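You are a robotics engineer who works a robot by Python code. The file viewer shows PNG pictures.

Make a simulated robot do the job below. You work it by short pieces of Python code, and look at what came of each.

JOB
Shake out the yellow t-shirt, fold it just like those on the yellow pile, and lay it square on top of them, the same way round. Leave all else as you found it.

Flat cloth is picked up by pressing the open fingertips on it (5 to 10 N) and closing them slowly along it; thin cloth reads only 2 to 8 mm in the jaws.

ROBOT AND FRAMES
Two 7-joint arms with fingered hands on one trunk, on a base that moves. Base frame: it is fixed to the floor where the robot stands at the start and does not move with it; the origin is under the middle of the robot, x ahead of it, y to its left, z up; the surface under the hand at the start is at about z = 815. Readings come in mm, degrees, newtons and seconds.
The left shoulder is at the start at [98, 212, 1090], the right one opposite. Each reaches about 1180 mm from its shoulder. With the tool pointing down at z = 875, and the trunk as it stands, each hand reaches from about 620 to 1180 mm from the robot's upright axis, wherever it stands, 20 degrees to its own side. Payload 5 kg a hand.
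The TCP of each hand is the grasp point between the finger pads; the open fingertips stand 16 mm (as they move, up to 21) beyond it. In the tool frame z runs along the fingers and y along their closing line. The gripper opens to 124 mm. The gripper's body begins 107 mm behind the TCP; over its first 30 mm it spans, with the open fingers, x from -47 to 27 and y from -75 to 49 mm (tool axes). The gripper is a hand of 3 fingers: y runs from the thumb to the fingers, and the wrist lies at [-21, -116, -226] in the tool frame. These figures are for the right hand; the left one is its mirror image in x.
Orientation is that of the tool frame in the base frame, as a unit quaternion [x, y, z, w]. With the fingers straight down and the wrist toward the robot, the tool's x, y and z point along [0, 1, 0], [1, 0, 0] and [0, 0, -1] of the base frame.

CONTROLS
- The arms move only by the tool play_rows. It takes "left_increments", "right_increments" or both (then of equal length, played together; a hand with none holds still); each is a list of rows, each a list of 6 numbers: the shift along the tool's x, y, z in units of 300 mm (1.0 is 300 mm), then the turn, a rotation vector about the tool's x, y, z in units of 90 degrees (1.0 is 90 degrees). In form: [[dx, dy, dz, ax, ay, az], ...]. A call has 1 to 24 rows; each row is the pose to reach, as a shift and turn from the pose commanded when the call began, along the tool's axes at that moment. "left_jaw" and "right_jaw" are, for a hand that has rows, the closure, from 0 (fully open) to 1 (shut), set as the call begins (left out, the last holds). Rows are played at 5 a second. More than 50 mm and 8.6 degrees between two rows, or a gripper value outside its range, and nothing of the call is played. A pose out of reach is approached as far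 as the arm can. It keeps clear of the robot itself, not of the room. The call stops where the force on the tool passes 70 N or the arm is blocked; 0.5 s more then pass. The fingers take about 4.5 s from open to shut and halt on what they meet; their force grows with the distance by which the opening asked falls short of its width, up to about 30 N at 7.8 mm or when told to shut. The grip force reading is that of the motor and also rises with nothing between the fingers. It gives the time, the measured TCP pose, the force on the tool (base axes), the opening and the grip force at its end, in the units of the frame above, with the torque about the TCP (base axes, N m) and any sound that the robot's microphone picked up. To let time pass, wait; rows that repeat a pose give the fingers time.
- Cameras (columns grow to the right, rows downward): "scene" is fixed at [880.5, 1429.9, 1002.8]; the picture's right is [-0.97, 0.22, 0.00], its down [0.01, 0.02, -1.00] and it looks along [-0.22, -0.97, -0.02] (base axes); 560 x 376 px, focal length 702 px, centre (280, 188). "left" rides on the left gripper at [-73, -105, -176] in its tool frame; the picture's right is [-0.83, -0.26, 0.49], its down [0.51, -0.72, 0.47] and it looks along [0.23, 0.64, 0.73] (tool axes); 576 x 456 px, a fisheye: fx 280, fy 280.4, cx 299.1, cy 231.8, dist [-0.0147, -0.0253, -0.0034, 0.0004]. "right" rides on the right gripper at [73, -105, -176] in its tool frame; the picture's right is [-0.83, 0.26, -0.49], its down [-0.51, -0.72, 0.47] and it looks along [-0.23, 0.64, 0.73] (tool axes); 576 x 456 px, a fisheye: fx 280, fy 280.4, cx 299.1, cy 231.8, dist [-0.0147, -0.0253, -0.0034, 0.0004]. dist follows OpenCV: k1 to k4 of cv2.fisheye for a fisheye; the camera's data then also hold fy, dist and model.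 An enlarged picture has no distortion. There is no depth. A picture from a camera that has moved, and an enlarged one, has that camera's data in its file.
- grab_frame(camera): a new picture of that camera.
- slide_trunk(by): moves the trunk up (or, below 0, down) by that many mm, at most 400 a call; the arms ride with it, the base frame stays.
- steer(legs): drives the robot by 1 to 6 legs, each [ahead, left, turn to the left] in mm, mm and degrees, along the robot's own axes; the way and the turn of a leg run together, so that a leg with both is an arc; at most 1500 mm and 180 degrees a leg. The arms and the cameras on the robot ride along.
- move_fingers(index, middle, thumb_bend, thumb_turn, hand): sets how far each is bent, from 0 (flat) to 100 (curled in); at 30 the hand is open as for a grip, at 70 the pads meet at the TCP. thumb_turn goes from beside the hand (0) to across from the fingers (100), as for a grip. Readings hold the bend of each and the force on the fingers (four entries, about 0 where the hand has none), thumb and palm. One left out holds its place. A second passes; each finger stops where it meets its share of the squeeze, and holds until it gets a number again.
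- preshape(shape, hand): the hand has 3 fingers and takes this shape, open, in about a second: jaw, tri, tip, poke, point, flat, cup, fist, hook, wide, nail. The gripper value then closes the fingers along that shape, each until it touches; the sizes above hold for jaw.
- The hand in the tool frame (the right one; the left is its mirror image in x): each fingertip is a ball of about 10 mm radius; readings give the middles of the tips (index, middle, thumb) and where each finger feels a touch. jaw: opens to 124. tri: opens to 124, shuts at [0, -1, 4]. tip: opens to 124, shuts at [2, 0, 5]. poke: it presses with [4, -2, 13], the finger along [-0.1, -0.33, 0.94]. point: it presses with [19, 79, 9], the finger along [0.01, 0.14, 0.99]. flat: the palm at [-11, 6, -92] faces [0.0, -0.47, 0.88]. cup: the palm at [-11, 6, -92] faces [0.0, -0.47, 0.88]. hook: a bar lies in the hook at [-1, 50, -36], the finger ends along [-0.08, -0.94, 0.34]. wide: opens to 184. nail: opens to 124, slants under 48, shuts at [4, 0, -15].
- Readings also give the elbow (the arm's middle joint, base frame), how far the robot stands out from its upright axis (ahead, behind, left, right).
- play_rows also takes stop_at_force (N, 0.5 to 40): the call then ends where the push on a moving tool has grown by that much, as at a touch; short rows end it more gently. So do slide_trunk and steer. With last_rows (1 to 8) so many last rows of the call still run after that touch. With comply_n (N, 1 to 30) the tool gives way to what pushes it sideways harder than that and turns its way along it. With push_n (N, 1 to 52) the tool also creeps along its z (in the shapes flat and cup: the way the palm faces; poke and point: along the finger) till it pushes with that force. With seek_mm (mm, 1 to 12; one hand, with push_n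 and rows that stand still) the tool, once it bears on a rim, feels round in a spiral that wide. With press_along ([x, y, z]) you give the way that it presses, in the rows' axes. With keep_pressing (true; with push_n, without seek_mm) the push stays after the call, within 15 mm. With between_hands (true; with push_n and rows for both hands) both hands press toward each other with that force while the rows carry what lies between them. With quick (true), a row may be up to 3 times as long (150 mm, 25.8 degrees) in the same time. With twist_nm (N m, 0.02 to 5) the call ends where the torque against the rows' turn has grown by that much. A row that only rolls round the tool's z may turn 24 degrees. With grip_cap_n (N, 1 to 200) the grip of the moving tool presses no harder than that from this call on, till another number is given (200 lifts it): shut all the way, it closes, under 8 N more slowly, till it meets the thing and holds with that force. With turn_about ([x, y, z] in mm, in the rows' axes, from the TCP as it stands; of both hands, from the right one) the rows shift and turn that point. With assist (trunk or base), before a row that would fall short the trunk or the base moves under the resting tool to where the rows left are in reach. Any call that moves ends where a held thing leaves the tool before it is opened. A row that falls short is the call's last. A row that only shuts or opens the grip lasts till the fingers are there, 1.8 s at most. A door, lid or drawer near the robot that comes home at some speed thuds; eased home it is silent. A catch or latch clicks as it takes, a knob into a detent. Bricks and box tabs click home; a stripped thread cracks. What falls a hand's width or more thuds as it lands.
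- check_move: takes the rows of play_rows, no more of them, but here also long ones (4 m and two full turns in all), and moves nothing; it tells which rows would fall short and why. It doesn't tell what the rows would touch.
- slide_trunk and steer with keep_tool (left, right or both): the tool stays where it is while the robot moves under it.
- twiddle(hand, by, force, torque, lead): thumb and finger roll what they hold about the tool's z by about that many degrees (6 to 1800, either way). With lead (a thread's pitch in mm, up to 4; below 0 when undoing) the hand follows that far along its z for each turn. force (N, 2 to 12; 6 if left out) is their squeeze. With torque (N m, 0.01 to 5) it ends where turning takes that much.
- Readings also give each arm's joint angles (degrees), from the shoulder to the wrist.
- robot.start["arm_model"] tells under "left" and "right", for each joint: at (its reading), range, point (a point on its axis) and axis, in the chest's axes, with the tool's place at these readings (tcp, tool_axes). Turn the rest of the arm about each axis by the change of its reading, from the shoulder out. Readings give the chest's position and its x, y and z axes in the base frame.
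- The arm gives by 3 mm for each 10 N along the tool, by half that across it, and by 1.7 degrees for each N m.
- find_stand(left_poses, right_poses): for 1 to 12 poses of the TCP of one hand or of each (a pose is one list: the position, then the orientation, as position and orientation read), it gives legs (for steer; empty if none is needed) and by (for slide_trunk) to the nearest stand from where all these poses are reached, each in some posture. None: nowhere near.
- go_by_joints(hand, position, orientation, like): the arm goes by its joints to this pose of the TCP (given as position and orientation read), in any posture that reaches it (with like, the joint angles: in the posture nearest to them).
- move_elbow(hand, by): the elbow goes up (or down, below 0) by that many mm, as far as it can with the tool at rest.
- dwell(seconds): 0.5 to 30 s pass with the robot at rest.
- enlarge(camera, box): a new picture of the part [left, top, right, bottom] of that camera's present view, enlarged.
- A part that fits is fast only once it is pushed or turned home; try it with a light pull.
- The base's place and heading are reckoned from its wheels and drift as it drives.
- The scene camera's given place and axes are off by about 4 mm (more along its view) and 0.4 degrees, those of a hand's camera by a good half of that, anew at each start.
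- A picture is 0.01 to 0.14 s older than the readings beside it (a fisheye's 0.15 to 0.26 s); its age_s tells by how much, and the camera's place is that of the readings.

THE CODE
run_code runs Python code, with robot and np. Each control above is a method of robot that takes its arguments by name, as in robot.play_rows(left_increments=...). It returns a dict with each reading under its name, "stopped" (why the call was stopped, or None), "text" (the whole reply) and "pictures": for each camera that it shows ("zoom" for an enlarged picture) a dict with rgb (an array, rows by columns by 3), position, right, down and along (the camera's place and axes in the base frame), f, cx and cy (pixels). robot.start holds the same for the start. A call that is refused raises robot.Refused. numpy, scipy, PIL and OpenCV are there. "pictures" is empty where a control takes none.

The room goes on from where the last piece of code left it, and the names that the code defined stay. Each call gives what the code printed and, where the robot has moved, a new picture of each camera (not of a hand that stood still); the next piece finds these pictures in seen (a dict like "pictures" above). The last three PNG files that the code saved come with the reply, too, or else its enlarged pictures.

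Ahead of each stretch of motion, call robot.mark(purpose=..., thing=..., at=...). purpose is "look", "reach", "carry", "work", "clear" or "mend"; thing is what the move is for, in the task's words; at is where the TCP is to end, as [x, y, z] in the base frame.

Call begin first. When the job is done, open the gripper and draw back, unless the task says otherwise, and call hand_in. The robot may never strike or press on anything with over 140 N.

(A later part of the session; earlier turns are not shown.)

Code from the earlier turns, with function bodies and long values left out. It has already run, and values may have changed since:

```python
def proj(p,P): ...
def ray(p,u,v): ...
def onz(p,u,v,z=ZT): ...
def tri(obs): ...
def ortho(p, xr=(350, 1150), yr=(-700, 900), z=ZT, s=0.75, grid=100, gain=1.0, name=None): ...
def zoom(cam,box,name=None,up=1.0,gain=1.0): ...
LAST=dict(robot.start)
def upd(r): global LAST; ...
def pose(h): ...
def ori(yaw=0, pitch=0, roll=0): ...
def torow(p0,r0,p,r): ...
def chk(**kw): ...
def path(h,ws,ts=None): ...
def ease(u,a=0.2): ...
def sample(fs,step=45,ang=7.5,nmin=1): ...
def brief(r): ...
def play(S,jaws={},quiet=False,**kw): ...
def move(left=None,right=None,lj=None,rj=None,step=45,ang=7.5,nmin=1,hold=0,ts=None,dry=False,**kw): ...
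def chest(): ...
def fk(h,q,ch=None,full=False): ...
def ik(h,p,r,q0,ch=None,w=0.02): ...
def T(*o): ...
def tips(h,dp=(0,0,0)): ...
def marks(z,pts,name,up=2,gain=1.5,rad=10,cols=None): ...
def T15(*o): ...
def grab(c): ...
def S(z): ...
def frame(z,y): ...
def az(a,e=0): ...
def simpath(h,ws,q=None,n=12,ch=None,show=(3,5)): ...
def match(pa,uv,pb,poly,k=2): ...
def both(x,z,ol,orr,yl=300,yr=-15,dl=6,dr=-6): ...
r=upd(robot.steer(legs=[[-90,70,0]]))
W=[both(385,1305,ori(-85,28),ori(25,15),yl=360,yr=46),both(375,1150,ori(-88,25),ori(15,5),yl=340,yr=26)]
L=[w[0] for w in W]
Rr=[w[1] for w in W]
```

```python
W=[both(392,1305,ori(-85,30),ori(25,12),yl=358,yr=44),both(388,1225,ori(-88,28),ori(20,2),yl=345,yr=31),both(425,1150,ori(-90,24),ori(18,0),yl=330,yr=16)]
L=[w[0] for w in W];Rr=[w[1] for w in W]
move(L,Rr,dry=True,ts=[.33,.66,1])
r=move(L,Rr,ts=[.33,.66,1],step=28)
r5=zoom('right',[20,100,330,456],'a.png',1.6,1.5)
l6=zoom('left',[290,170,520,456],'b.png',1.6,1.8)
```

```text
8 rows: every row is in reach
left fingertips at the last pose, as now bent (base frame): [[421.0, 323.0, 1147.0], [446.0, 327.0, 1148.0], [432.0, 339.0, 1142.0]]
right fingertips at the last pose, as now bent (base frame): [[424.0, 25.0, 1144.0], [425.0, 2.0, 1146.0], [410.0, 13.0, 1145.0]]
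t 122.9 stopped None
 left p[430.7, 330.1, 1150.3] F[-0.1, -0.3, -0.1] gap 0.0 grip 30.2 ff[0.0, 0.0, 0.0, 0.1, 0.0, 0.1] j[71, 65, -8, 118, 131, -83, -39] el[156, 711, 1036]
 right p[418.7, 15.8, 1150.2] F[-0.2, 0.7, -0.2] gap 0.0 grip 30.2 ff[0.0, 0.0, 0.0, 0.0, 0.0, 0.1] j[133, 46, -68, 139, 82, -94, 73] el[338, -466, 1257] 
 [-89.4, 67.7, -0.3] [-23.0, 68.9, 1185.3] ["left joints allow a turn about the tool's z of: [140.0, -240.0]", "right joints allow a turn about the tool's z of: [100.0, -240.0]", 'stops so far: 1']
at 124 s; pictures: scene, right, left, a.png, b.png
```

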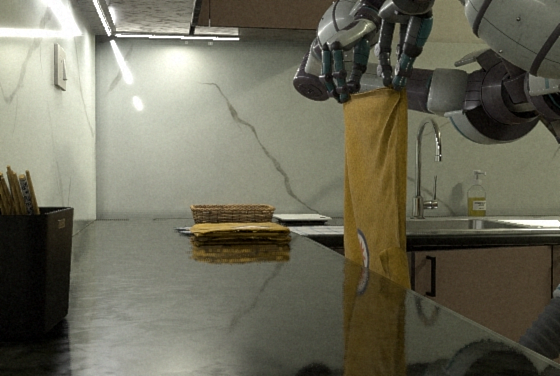

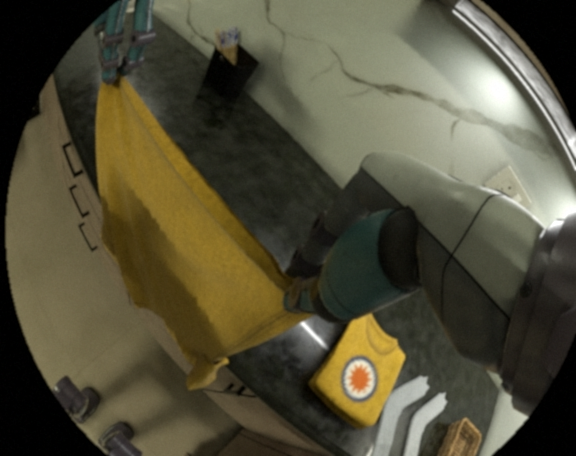

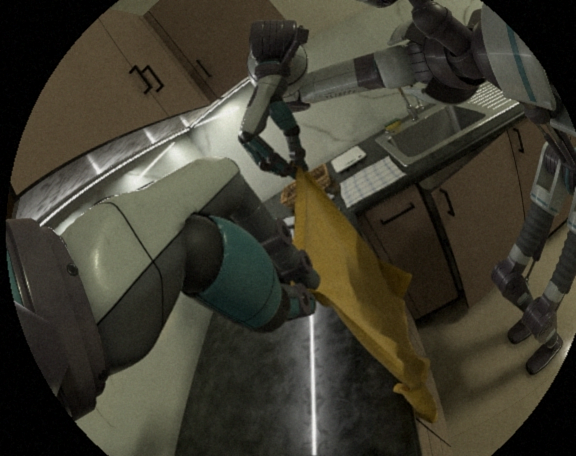

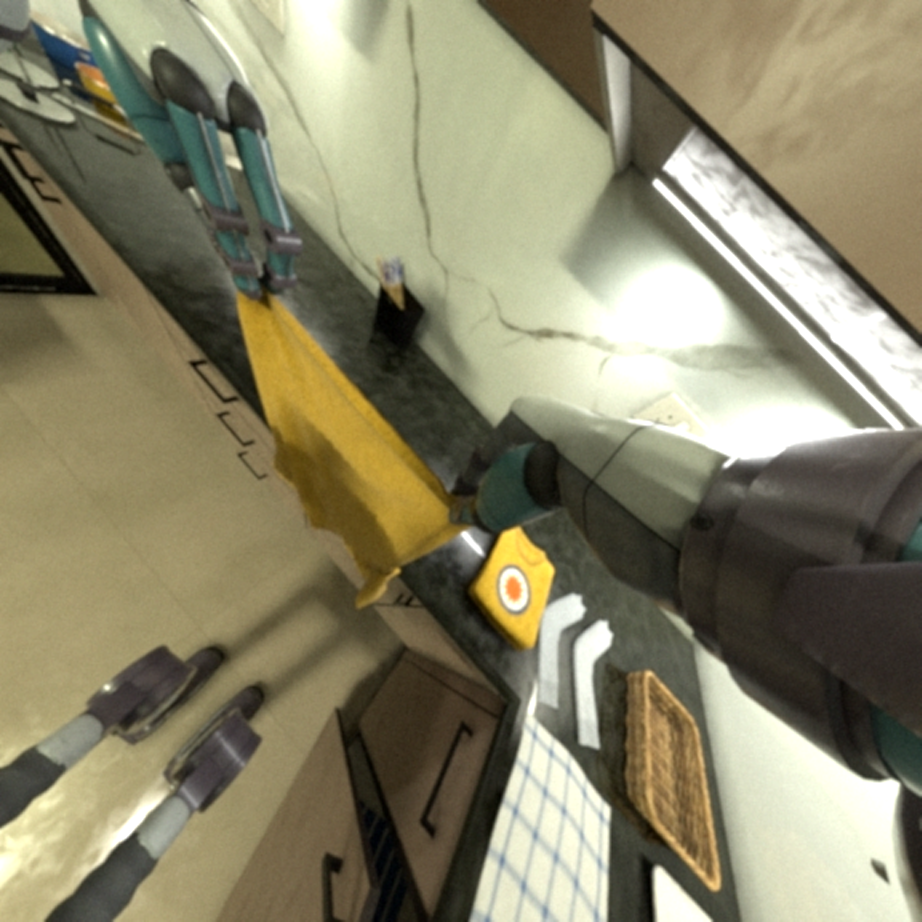

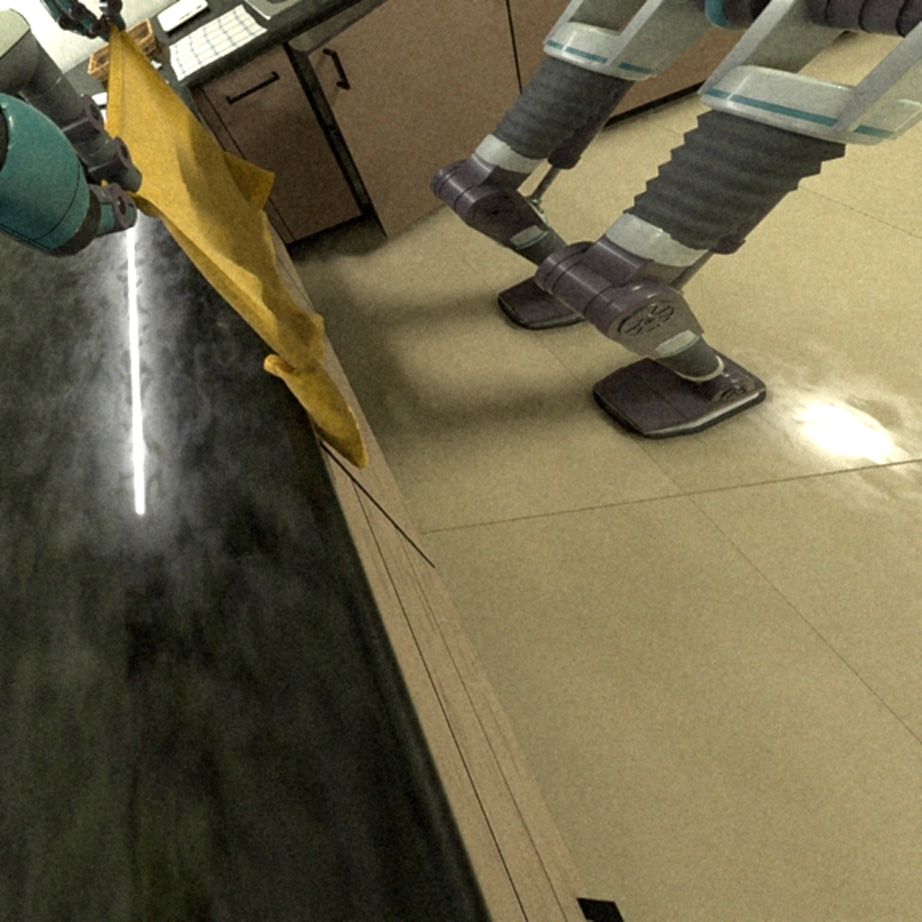

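```python
k=dict(yl=316,yr=1)
W=[both(525,1128,ori(-90,18),ori(15,0),yl=325,yr=11),both(650,1045,ori(-90,10),ori(10,0),yl=318,yr=4),both(740,905,ori(-90,3),ori(8,0),**k),both(790,848,ori(-92,0),ori(5,0),**k)]
L=[w[0] for w in W];Rr=[w[1] for w in W]
simpath('right',Rr,n=3);simpath('left',L,n=3)
ts=[.2,.5,.83,1]
move(L,Rr,dry=True,ts=ts)
r=move(L,Rr,ts=ts,step=28)
```

```text
[ 575.    8. 1101.] [126  44 -75 122  69 -88  64] 0.0 [[357, -453, 1215], [467, -39, 1326]]
   [687.   2. 983.] [118  41 -81 109  58 -78  60] 0.0 [[378, -430, 1156], [576, -37, 1209]]
   [784.   1. 848.] [109  34 -84  92  49 -68  58] 0.0 [[401, -381, 1086], [670, -30, 1074]]
   [ 587.  322. 1101.] [ 89  50 -26  98 113 -95 -44] 0.0 [[282, 635, 1027], [608, 491, 1289]]
   [699. 317. 983.] [ 92  41 -36  81 100 -95 -57] 0.0 [[334, 579, 1014], [721, 458, 1193]]
   [796. 316. 848.] [ 96  30 -45  56  90 -92 -75] 0.0 [[388, 500, 1012], [821, 431, 1073]]
15 rows: every row is in reach
left fingertips at the last pose, as now bent (base frame): [[787.0, 312.0, 843.0], [812.0, 315.0, 846.0], [798.0, 328.0, 845.0]]
right fingertips at the last pose, as now bent (base frame): [[791.0, 9.0, 842.0], [788.0, -14.0, 844.0], [774.0, 1.0, 843.0]]
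t 129.3 stopped None
 left p[797.0, 316.7, 848.5] F[0.1, -0.6, 0.2] gap 0.0 grip 30.0 ff[0.1, 0.0, 0.1, 0.0, 0.0, 0.0] j[95, 30, -44, 56, 89, -93, -75] el[388, 499, 1009]
 right p[783.5, 1.7, 847.2] F[-0.4, 0.8, -0.5] gap 0.0 grip 29.8 ff[0.1, 0.0, 0.0, 0.0, 0.1, 0.0] j[109, 34, -85, 92, 49, -67, 59] el[401, -381, 1090] 
 [-89.4, 67.8, -0.3] [-23.0, 69.1, 1185.6] ["left joints allow a turn about the tool's z of: [50.0, -160.0]", "right joints allow a turn about the tool's z of: [140.0, -160.0]", 'stops so far: 1']
at 129 s; pictures: scene, right, left
```

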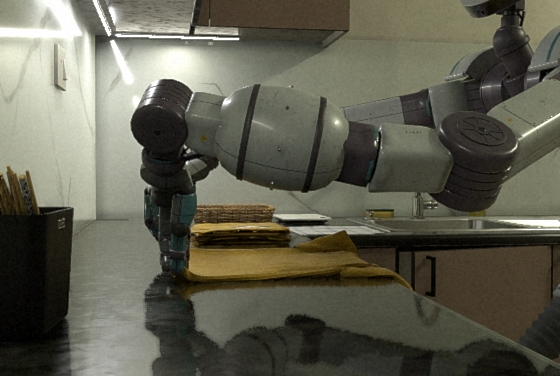

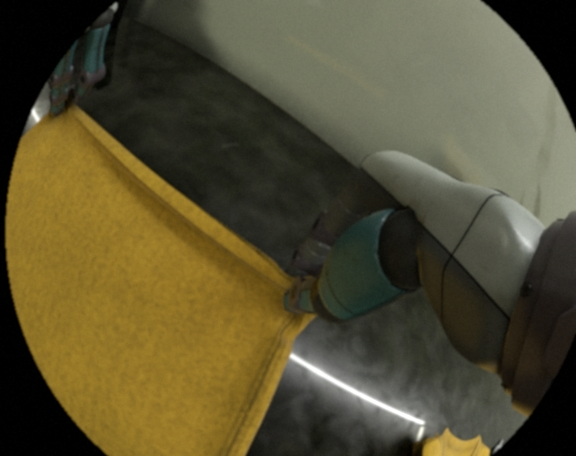

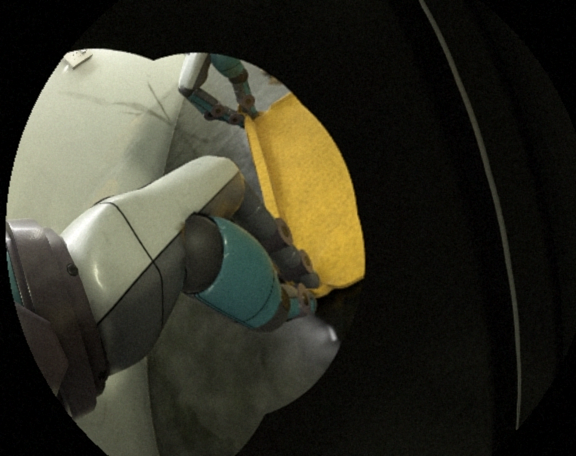

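```python
s5=zoom('scene',[270,205,430,312],'a.png',2,1.9)
r5=zoom('right',[0,130,110,340],'b.png',2,1.3)
s6=zoom('scene',[160,190,430,312],'c.png',2,1.9)
```

```text
at 130 s; pictures: a.png, b.png, c.png
```

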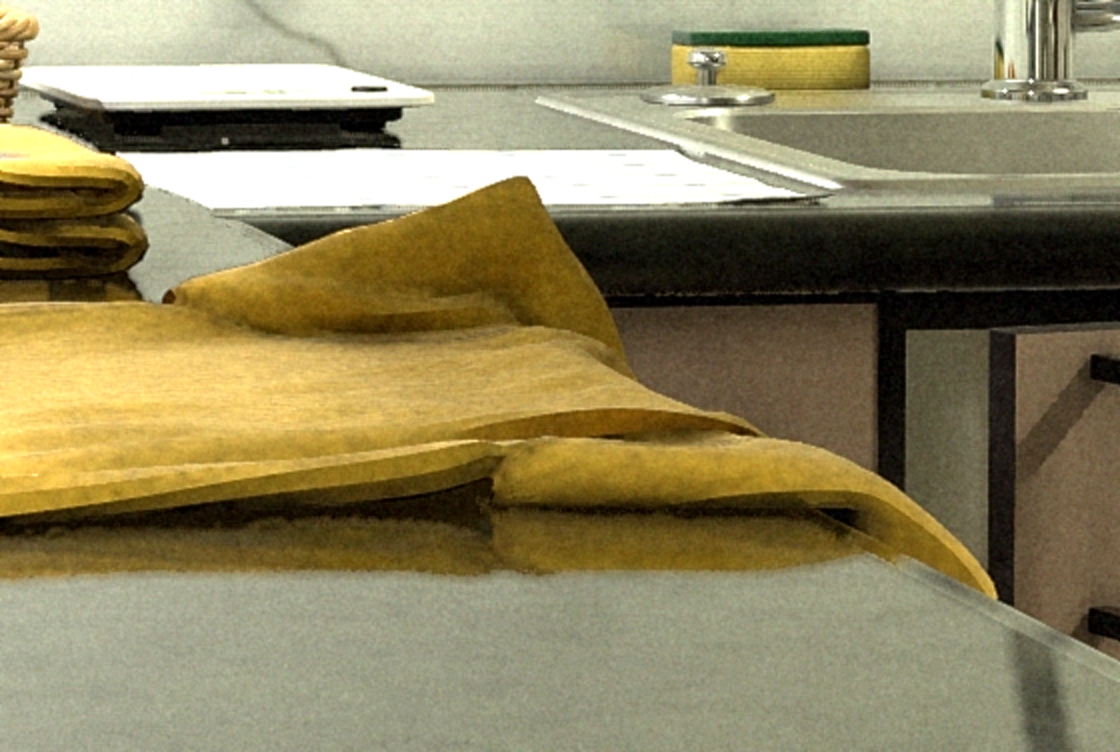

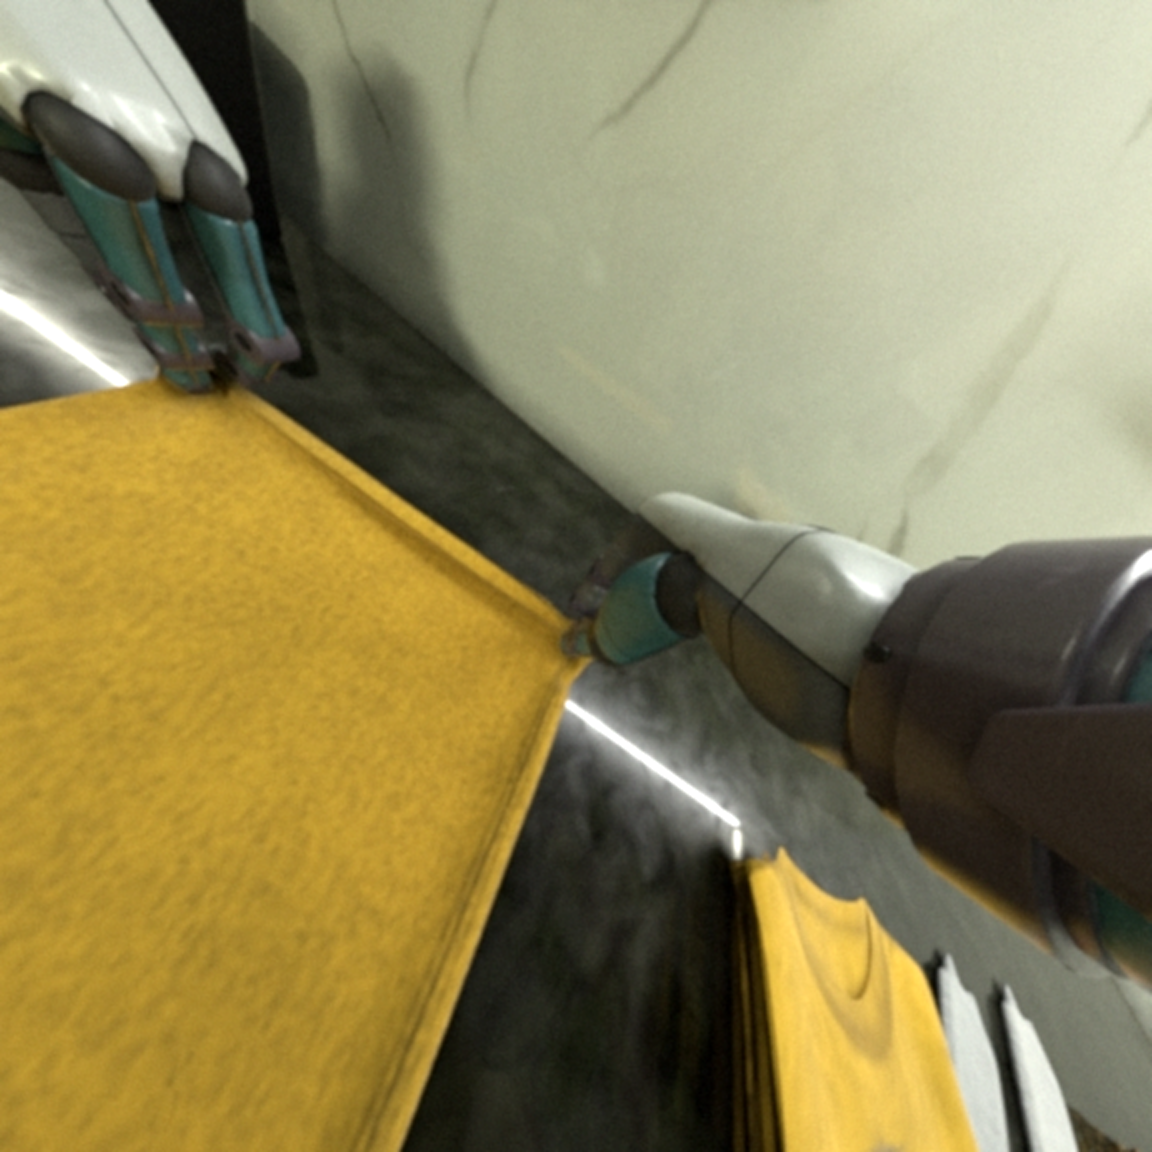

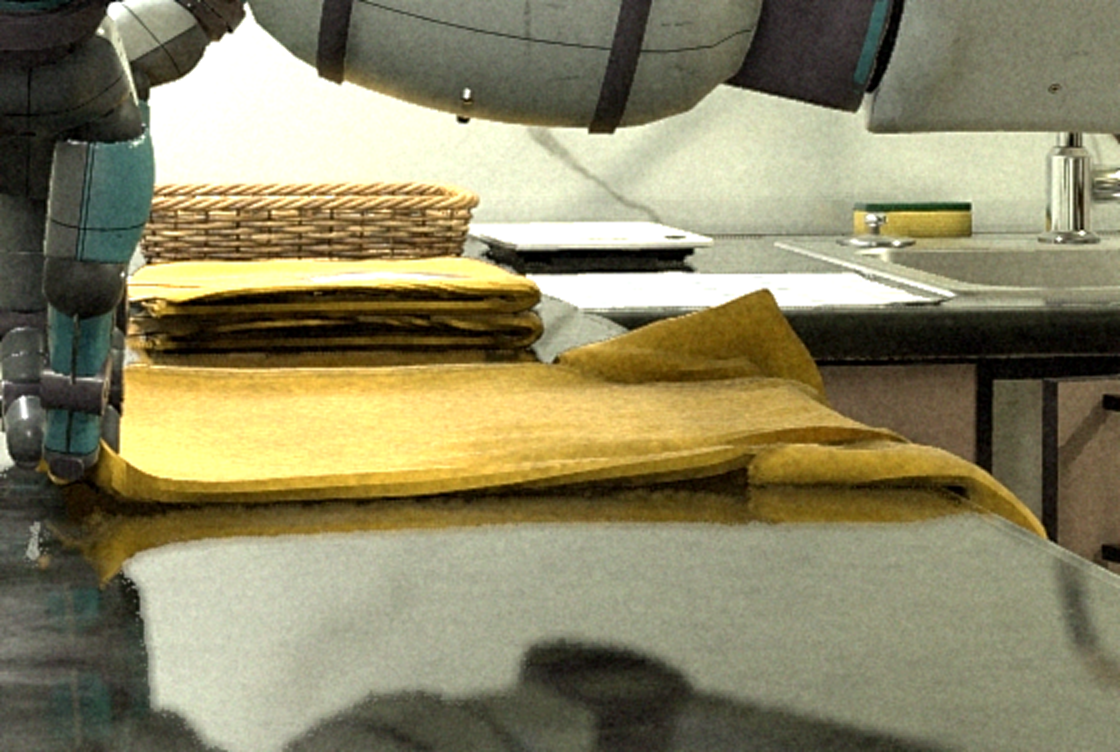

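```python
ol,orr=ori(-92,0),ori(3,0)
r=move([([838,316,838],ol)],[([815,0,838],orr)],step=14,quiet=True)
robot.mark(purpose='clear',thing='yellow t-shirt (hem corners)',at=[820,-10,960])
r=move([([840,322,842],ol)],[([822,-2,842],orr)],lj=0.7,rj=0.65,nmin=6,hold=1,quiet=True)
L=[([835,335,900],ori(-85,0)),([700,400,1060],ori(-50,-10))]
Rr=[([820,-8,900],ori(10,0)),([690,-60,1060],ori(55,-10))]
move(L,Rr,dry=True,ts=[.25,1])
r=move(L,Rr,ts=[.25,1],lj=0.55,rj=0.55)
```

```text
11 rows: every row is in reach
left fingertips at the last pose, as now bent (base frame): [[711.0, 374.0, 1051.0], [729.0, 389.0, 1051.0], [681.0, 423.0, 1062.0]]
right fingertips at the last pose, as now bent (base frame): [[700.0, -31.0, 1050.0], [721.0, -44.0, 1049.0], [671.0, -87.0, 1062.0]]
t 135.1 stopped None
 left p[699.7, 399.8, 1060.0] F[0.4, 0.0, 0.0] gap 53.0 grip 0.0 ff[0.0, 0.1, 0.1, 0.0, 0.0, 0.1] j[101, 49, -41, 88, 82, -96, -18] el[315, 625, 1083]
 right p[689.7, -60.5, 1060.1] F[-0.1, -0.3, -0.2] gap 53.5 grip 0.0 ff[0.0, 0.0, 0.0, 0.0, 0.1, 0.1] j[122, 43, -75, 94, 93, -78, -4] el[368, -442, 1185] 
 [-89.4, 67.8, -0.3] [-22.9, 69.1, 1186.0] ["left joints allow a turn about the tool's z of: [110.0, -200.0]", "right joints allow a turn about the tool's z of: [190.0, -140.0]", 'stops so far: 1']
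at 135 s; pictures: scene, right, left
```

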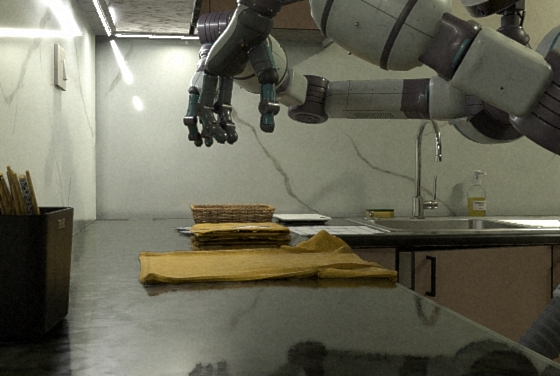

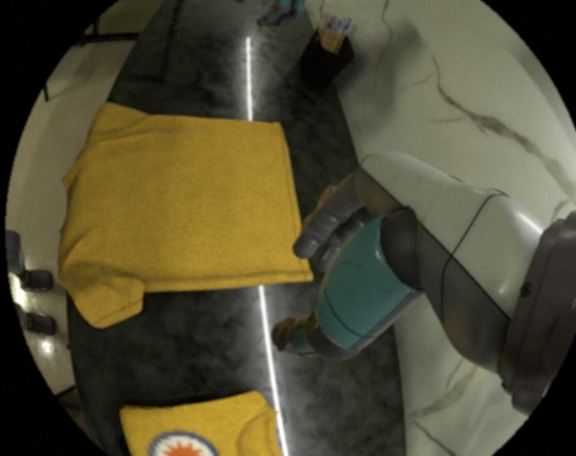

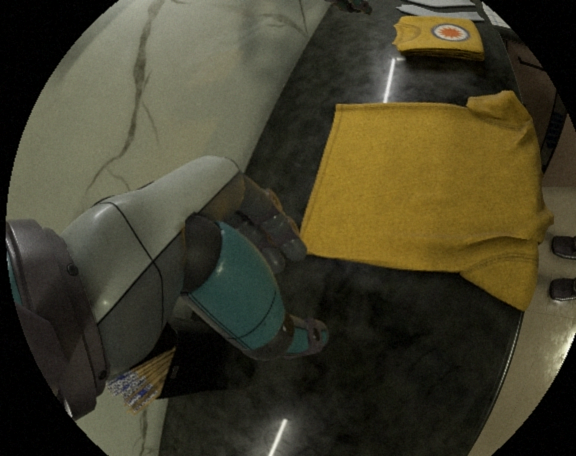

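```python
pl=seen['left'];pr=seen['right']
ortho(pl,xr=(330,930),yr=(-220,480),z=821,s=1.7,grid=50,name='a.png',gain=1.6)
ortho(pr,xr=(330,930),yr=(-220,480),z=821,s=1.7,grid=50,name='b.png',gain=1.4)
s5=zoom('scene',[270,205,430,312],'c.png',2,1.9)
```

```text
at 135 s; pictures: a.png, b.png, c.png
```

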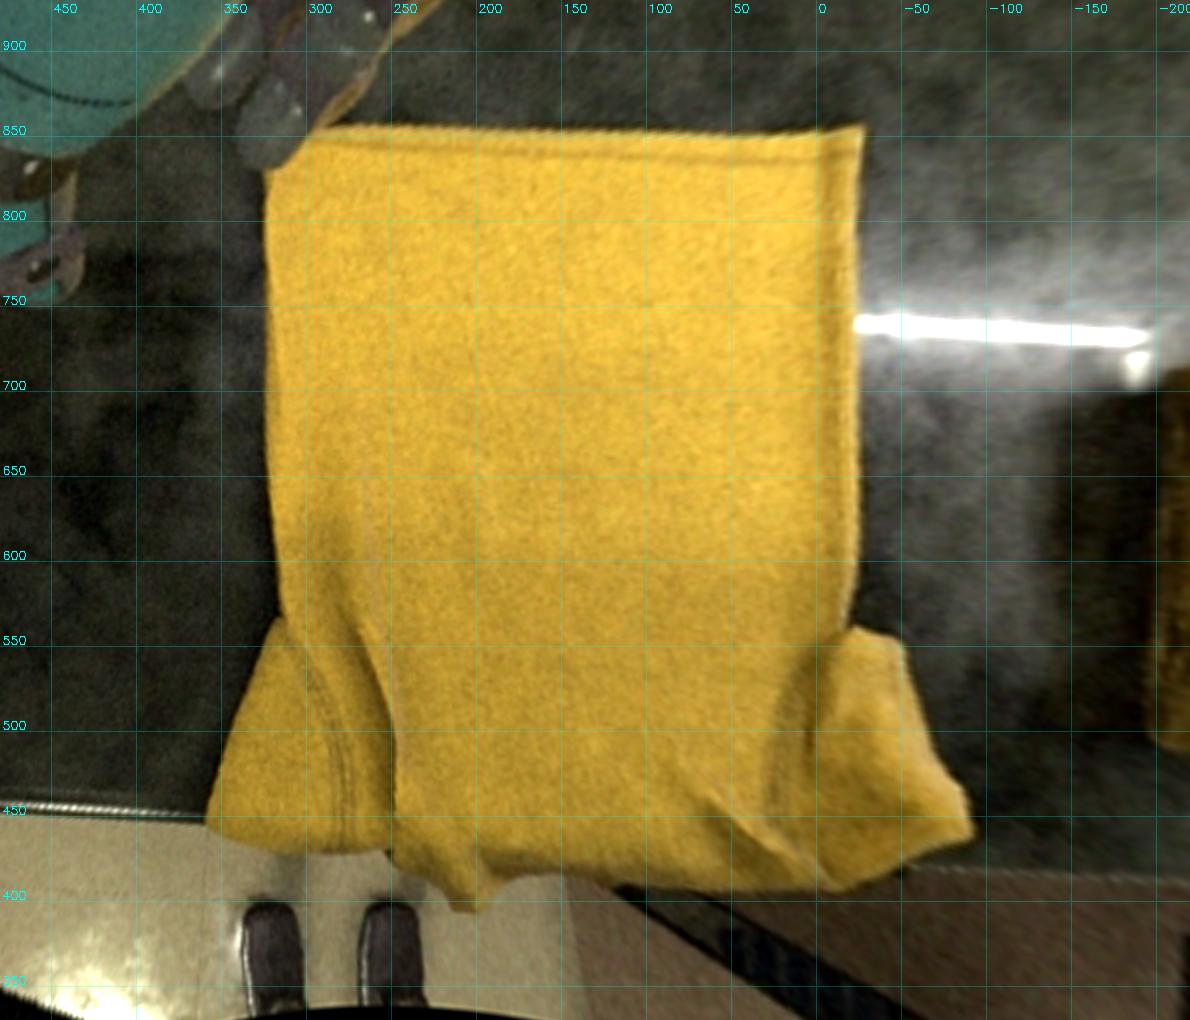

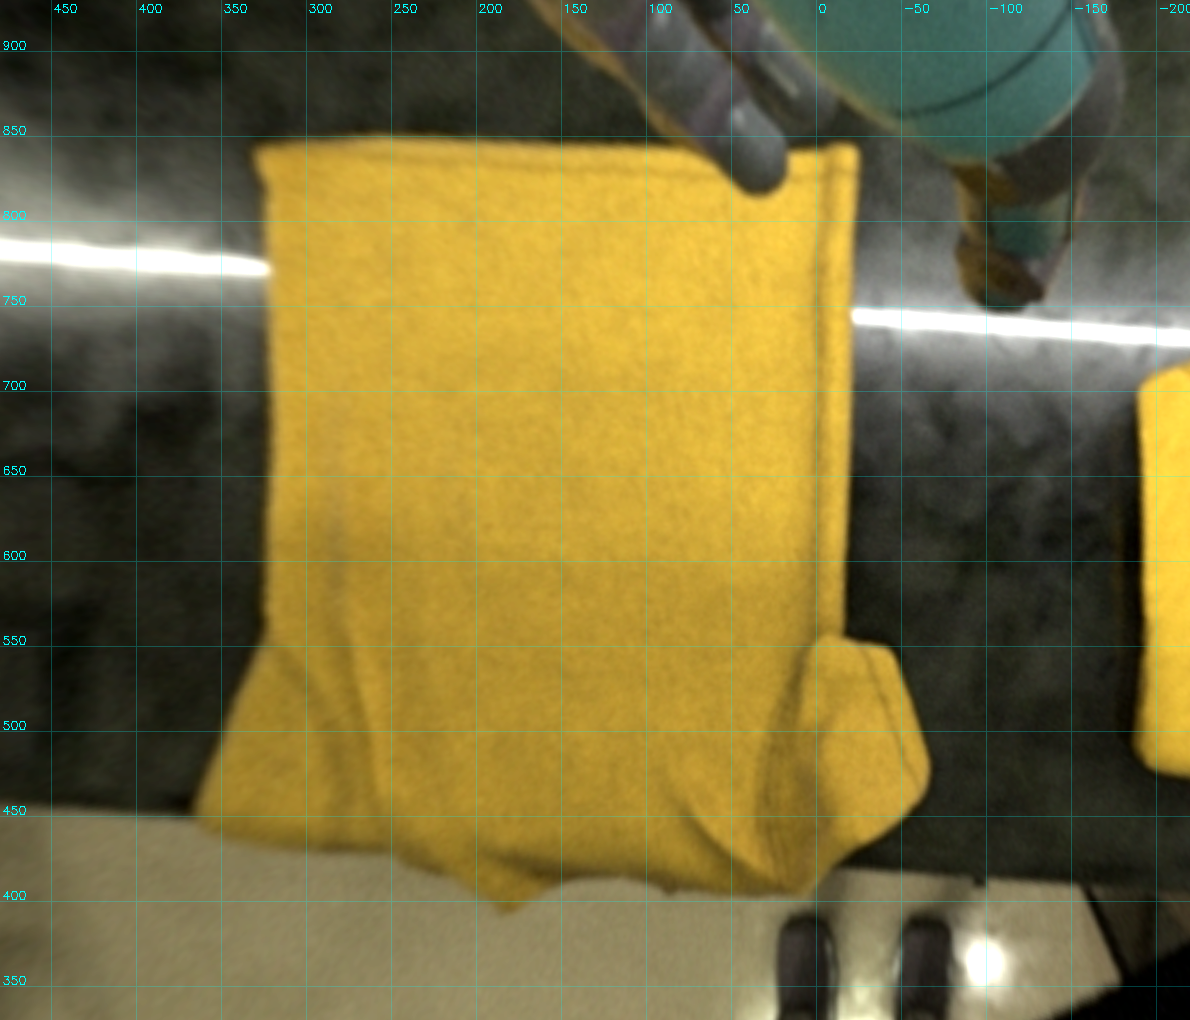

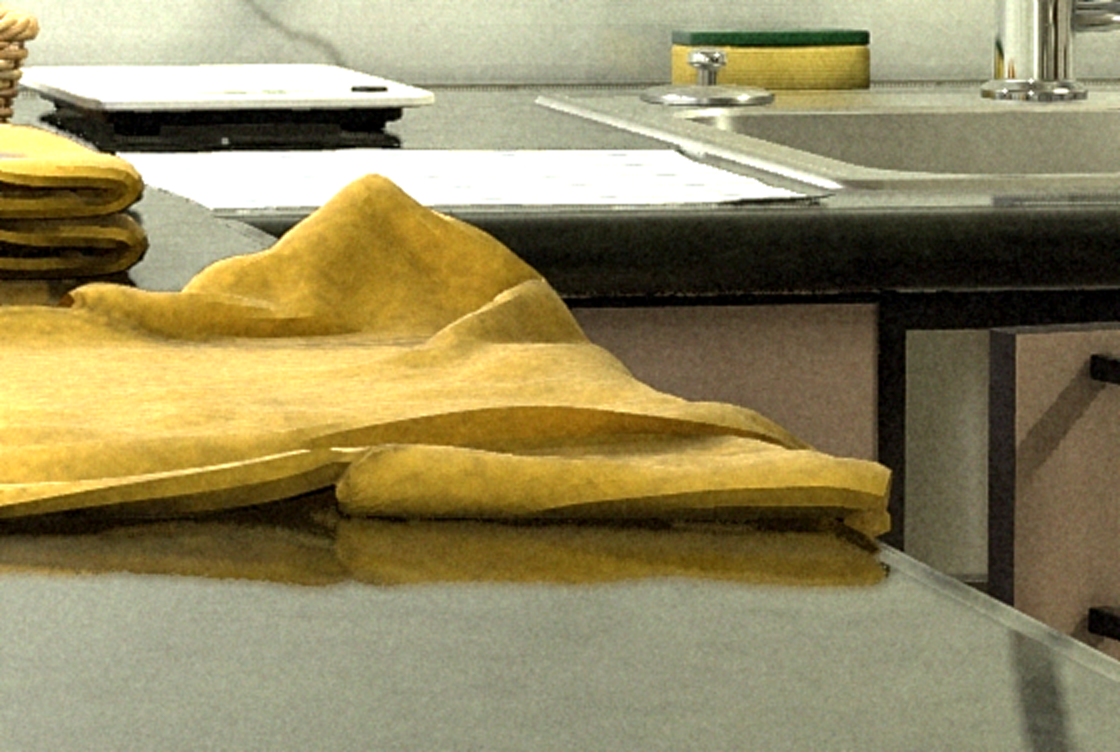

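```python
l6=zoom('left',[445,205,560,315],'a.png',2,1.8)
r5=zoom('right',[50,225,155,332],'b.png',2,1.6)
l7=zoom('left',[455,80,560,215],'c.png',2,1.8)
```

```text
at 135 s; pictures: a.png, b.png, c.png
```

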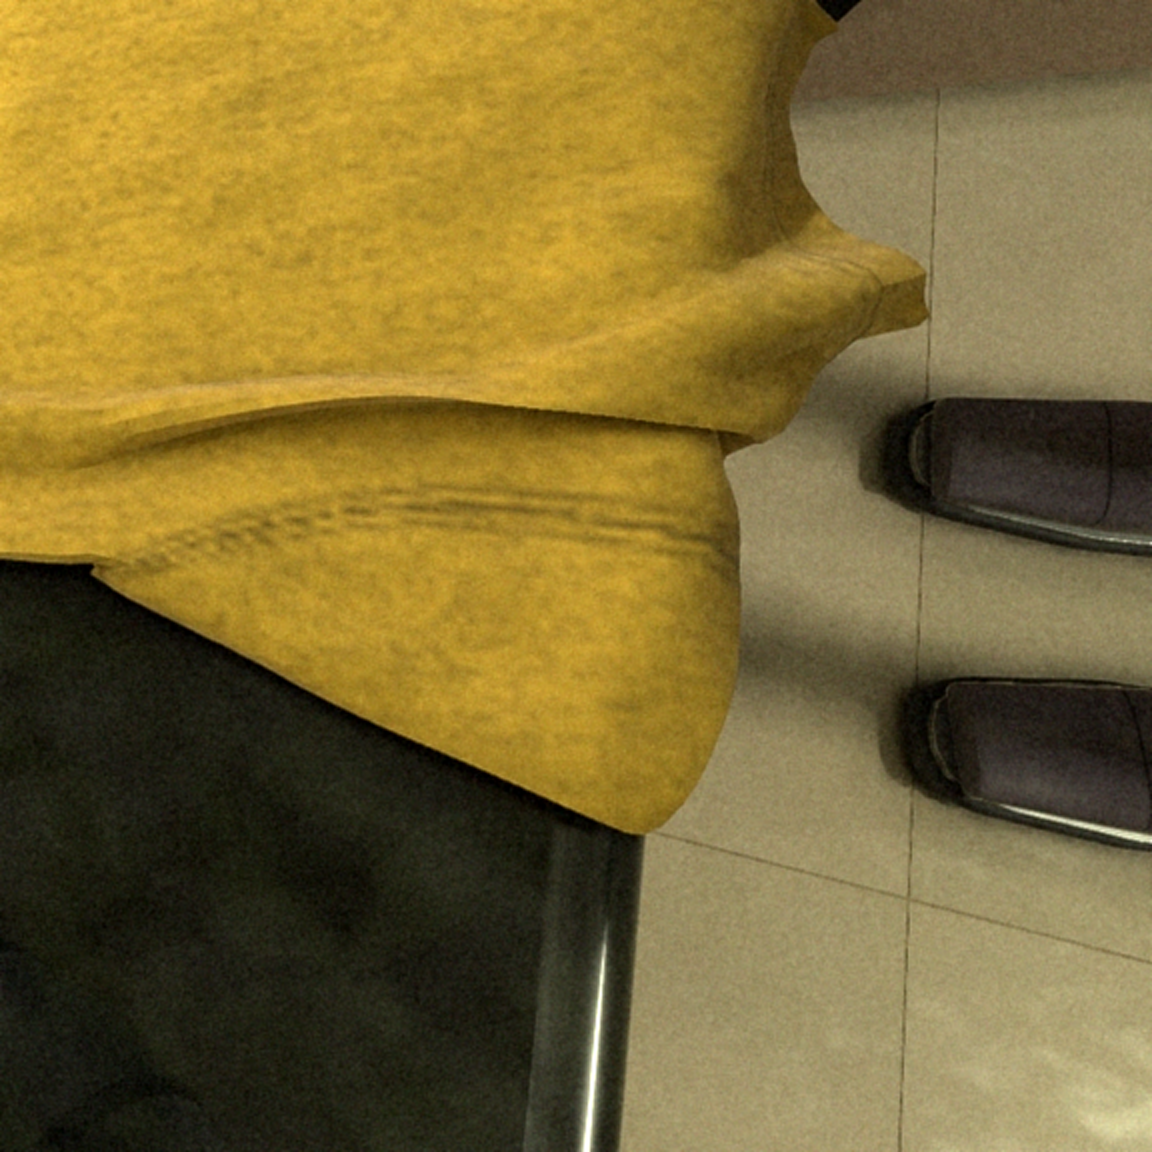

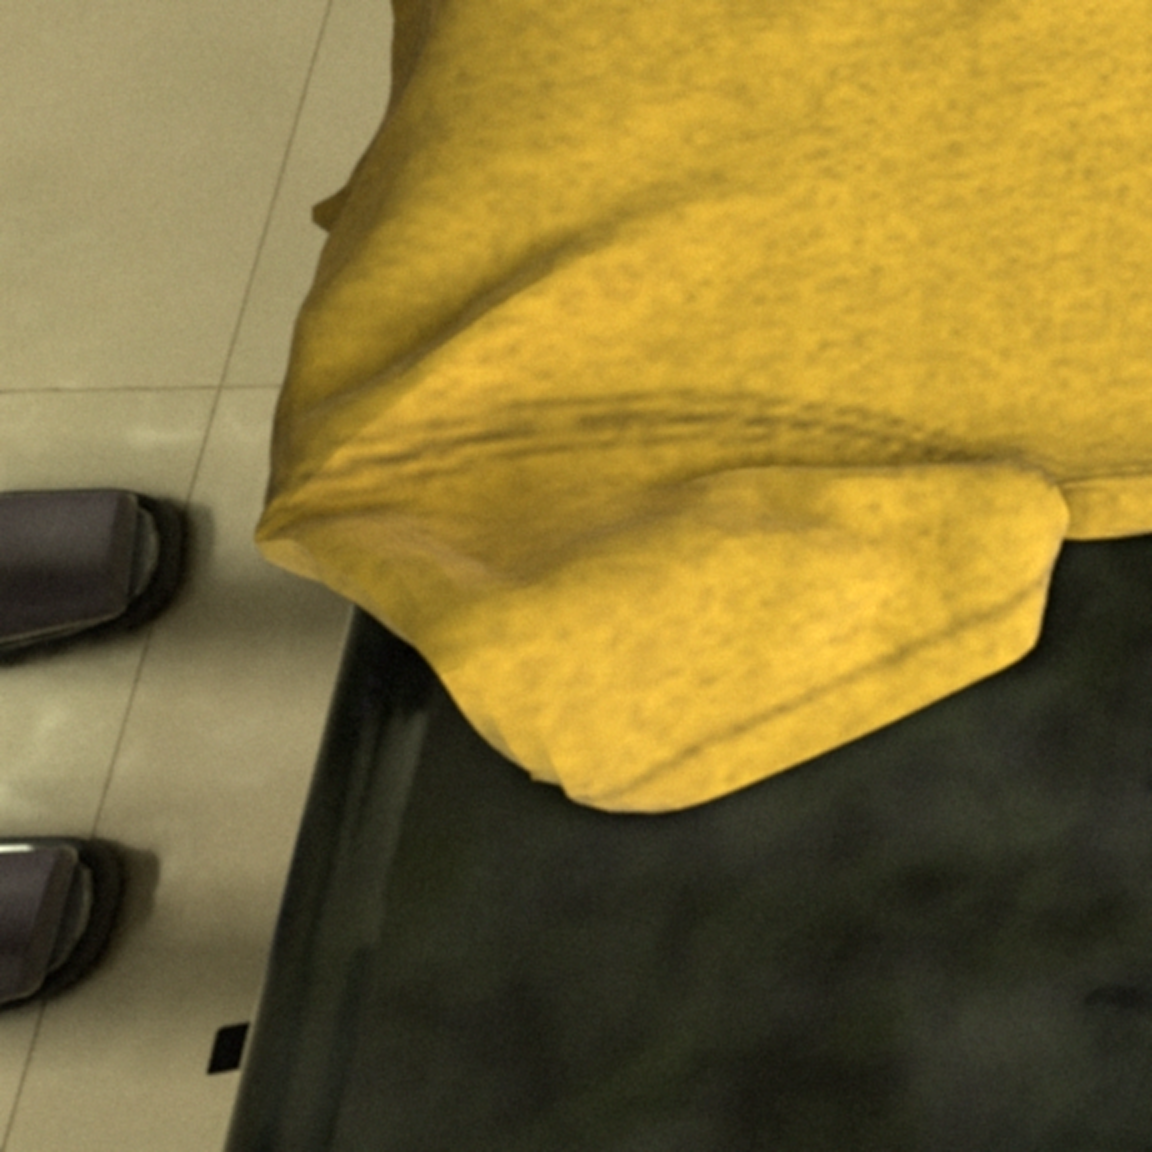

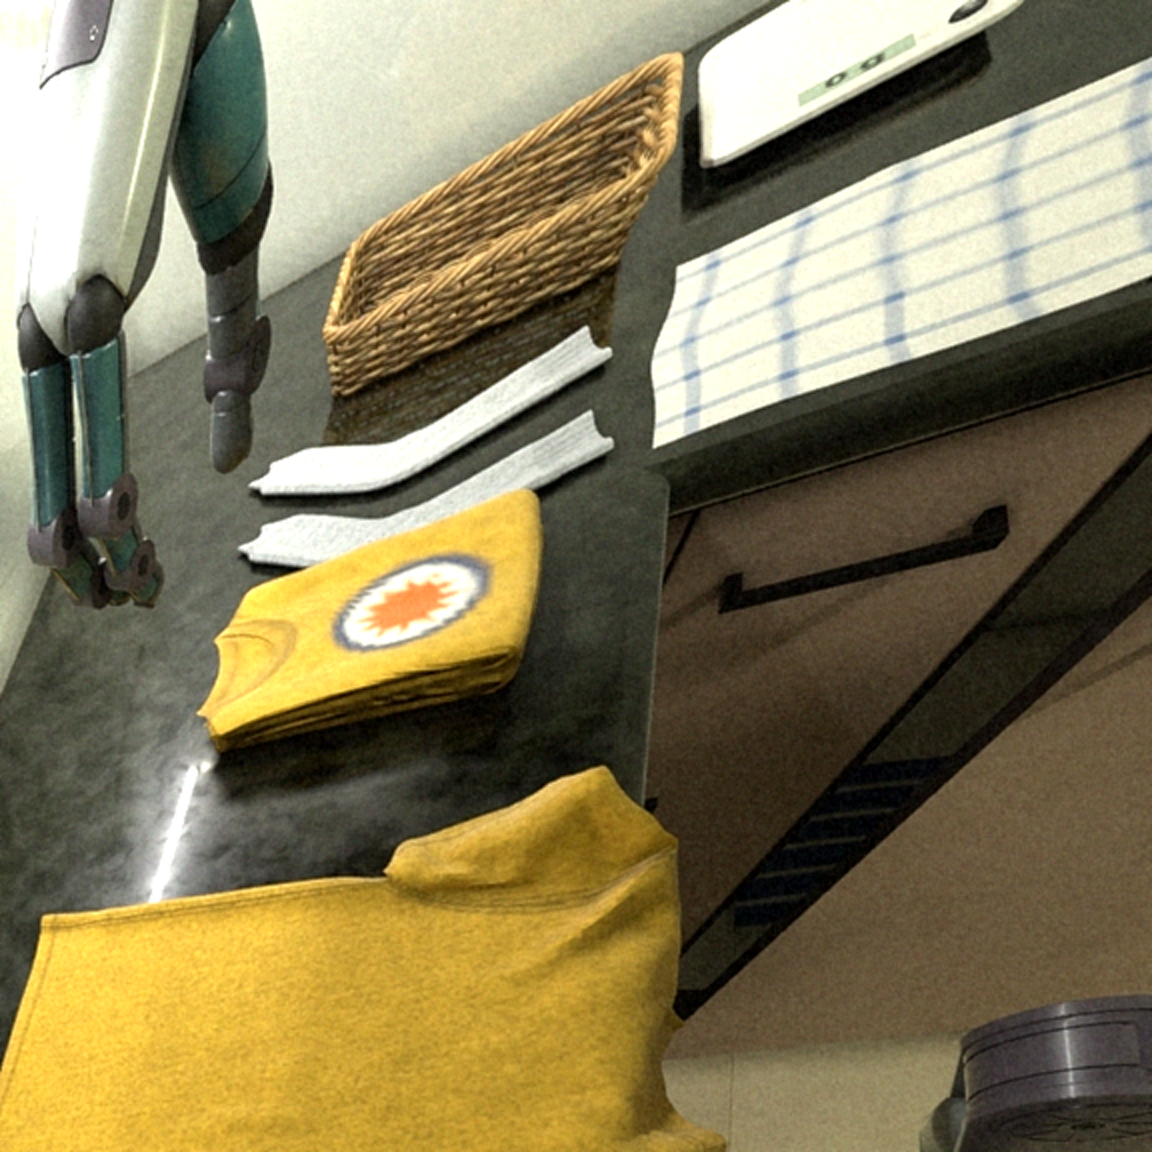

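```python
L=[([490,345,900],ori(-88,0)),([480,333,842],ori(-88,0))]
Rr=[([815,280,905],ori(75,0)),([824,308,842],ori(75,0))]
print('left');simpath('left',L+[([480,250,910],ori(-88,-10)),([480,140,850],ori(-88,-25))],n=6)
print('right');simpath('right',Rr+[([824,240,890],ori(78,10)),([824,175,845],ori(80,25))],n=6)
move(L,Rr,dry=True,ts=[.75,1])
```

```text
left
   [ 595.  381. 1020.] [ 89  58 -36 105  93 -91 -23] 0.0 [[240, 674, 1054], [577, 471, 1257]]
   [524. 362. 961.] [ 78  64 -34 114 100 -84 -34] 0.0 [[179, 702, 1040], [523, 468, 1192]]
   [487. 343. 888.] [ 70  66 -36 117 103 -78 -48] 0.0 [[150, 709, 1026], [505, 459, 1114]]
   [480. 306. 868.] [ 71  61 -38 120  95 -80 -41] 0.0 [[174, 690, 1001], [498, 405, 1101]]
   [480. 224. 907.] [ 83  49 -46 123  86 -92 -25] 0.0 [[271, 625, 988], [499, 283, 1153]]
   [480. 140. 850.] [ 87  36 -58 119  73 -99 -15] 0.0 [[338, 536, 959], [501, 150, 1103]]
right
   [ 736.   61. 1045.] [121  29 -75  83  92 -74  -7] 0.0 [[428, -348, 1178], [713, -26, 1283]]
   [ 772.  160. 1005.] [119  18 -77  71  92 -69 -14] 0.0 [[459, -260, 1162], [754, 61, 1239]]
   [800. 237. 950.] [116   9 -79  59  94 -64 -25] 0.0 [[471, -181, 1138], [787, 127, 1179]]
   [820. 296. 873.] [112  -1 -78  43  96 -60 -37] 0.0 [[466, -98, 1100], [811, 179, 1099]]
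   [824. 254. 886.] [110   7 -76  51 102 -56 -43] 0.0 [[465, -167, 1086], [813, 106, 1092]]
   [824. 175. 845.] [ 97  17 -63  57 112 -54 -63] 0.0 [[427, -249, 999], [810, -26, 1000]]
19 rows: every row is in reach
left fingertips at the last pose, as now bent (base frame): [[472.0, 296.0, 837.0], [496.0, 296.0, 837.0], [479.0, 371.0, 838.0]]
right fingertips at the last pose, as now bent (base frame): [[827.0, 345.0, 836.0], [850.0, 340.0, 836.0], [815.0, 270.0, 837.0]]
at 135 s; pictures: scene
```

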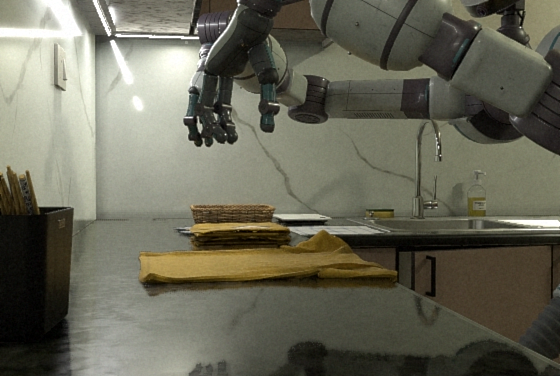

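```python
L=[([492,345,905],ori(-88,0)),([481,336,858],ori(-88,0))]
Rr=[([815,285,905],ori(77,0)),([822,308,852],ori(78,0))]
robot.mark(purpose='reach',thing='yellow t-shirt (left sleeve and hem corner)',at=[481,336,838])
r=move(L,Rr,ts=[.78,1],lj=0.6,rj=0.6)
def look(h,name,box=[225,215,375,365],dz=0,up=1.6,gain=1.7):
    z=zoom(h,box); marks(z,list(tips(h,(0,0,-dz))),name,up,gain,cols=[(0,0,255)]*3); return z
l6=look('left','a.png',dz=20);r5=look('right','b.png',dz=16,gain=1.4)
s5=zoom('scene',[130,200,420,310],'c.png',2,1.9)
```

```text
t 139.3 stopped None
 left p[480.7, 336.5, 858.1] F[0.5, 0.0, 0.2] gap 49.8 grip 0.0 ff[0.1, 0.0, 0.1, 0.0, 0.0, 0.1] j[66, 66, -35, 118, 100, -76, -49] el[142, 708, 1012]
 right p[823.2, 307.3, 851.3] F[-0.1, -0.2, -0.2] gap 49.5 grip 0.1 ff[0.0, 0.1, 0.0, 0.1, 0.0, 0.0] j[112, -5, -82, 36, 102, -60, -44] el[462, -69, 1103] 
 [-89.4, 67.8, -0.3] [-23.0, 69.1, 1185.3] ["left joints allow a turn about the tool's z of: [150.0, -130.0]", "right joints allow a turn about the tool's z of: [130.0, -10.0]", 'stops so far: 1']
at 139 s; pictures: scene, right, left, a.png, b.png, c.png
```

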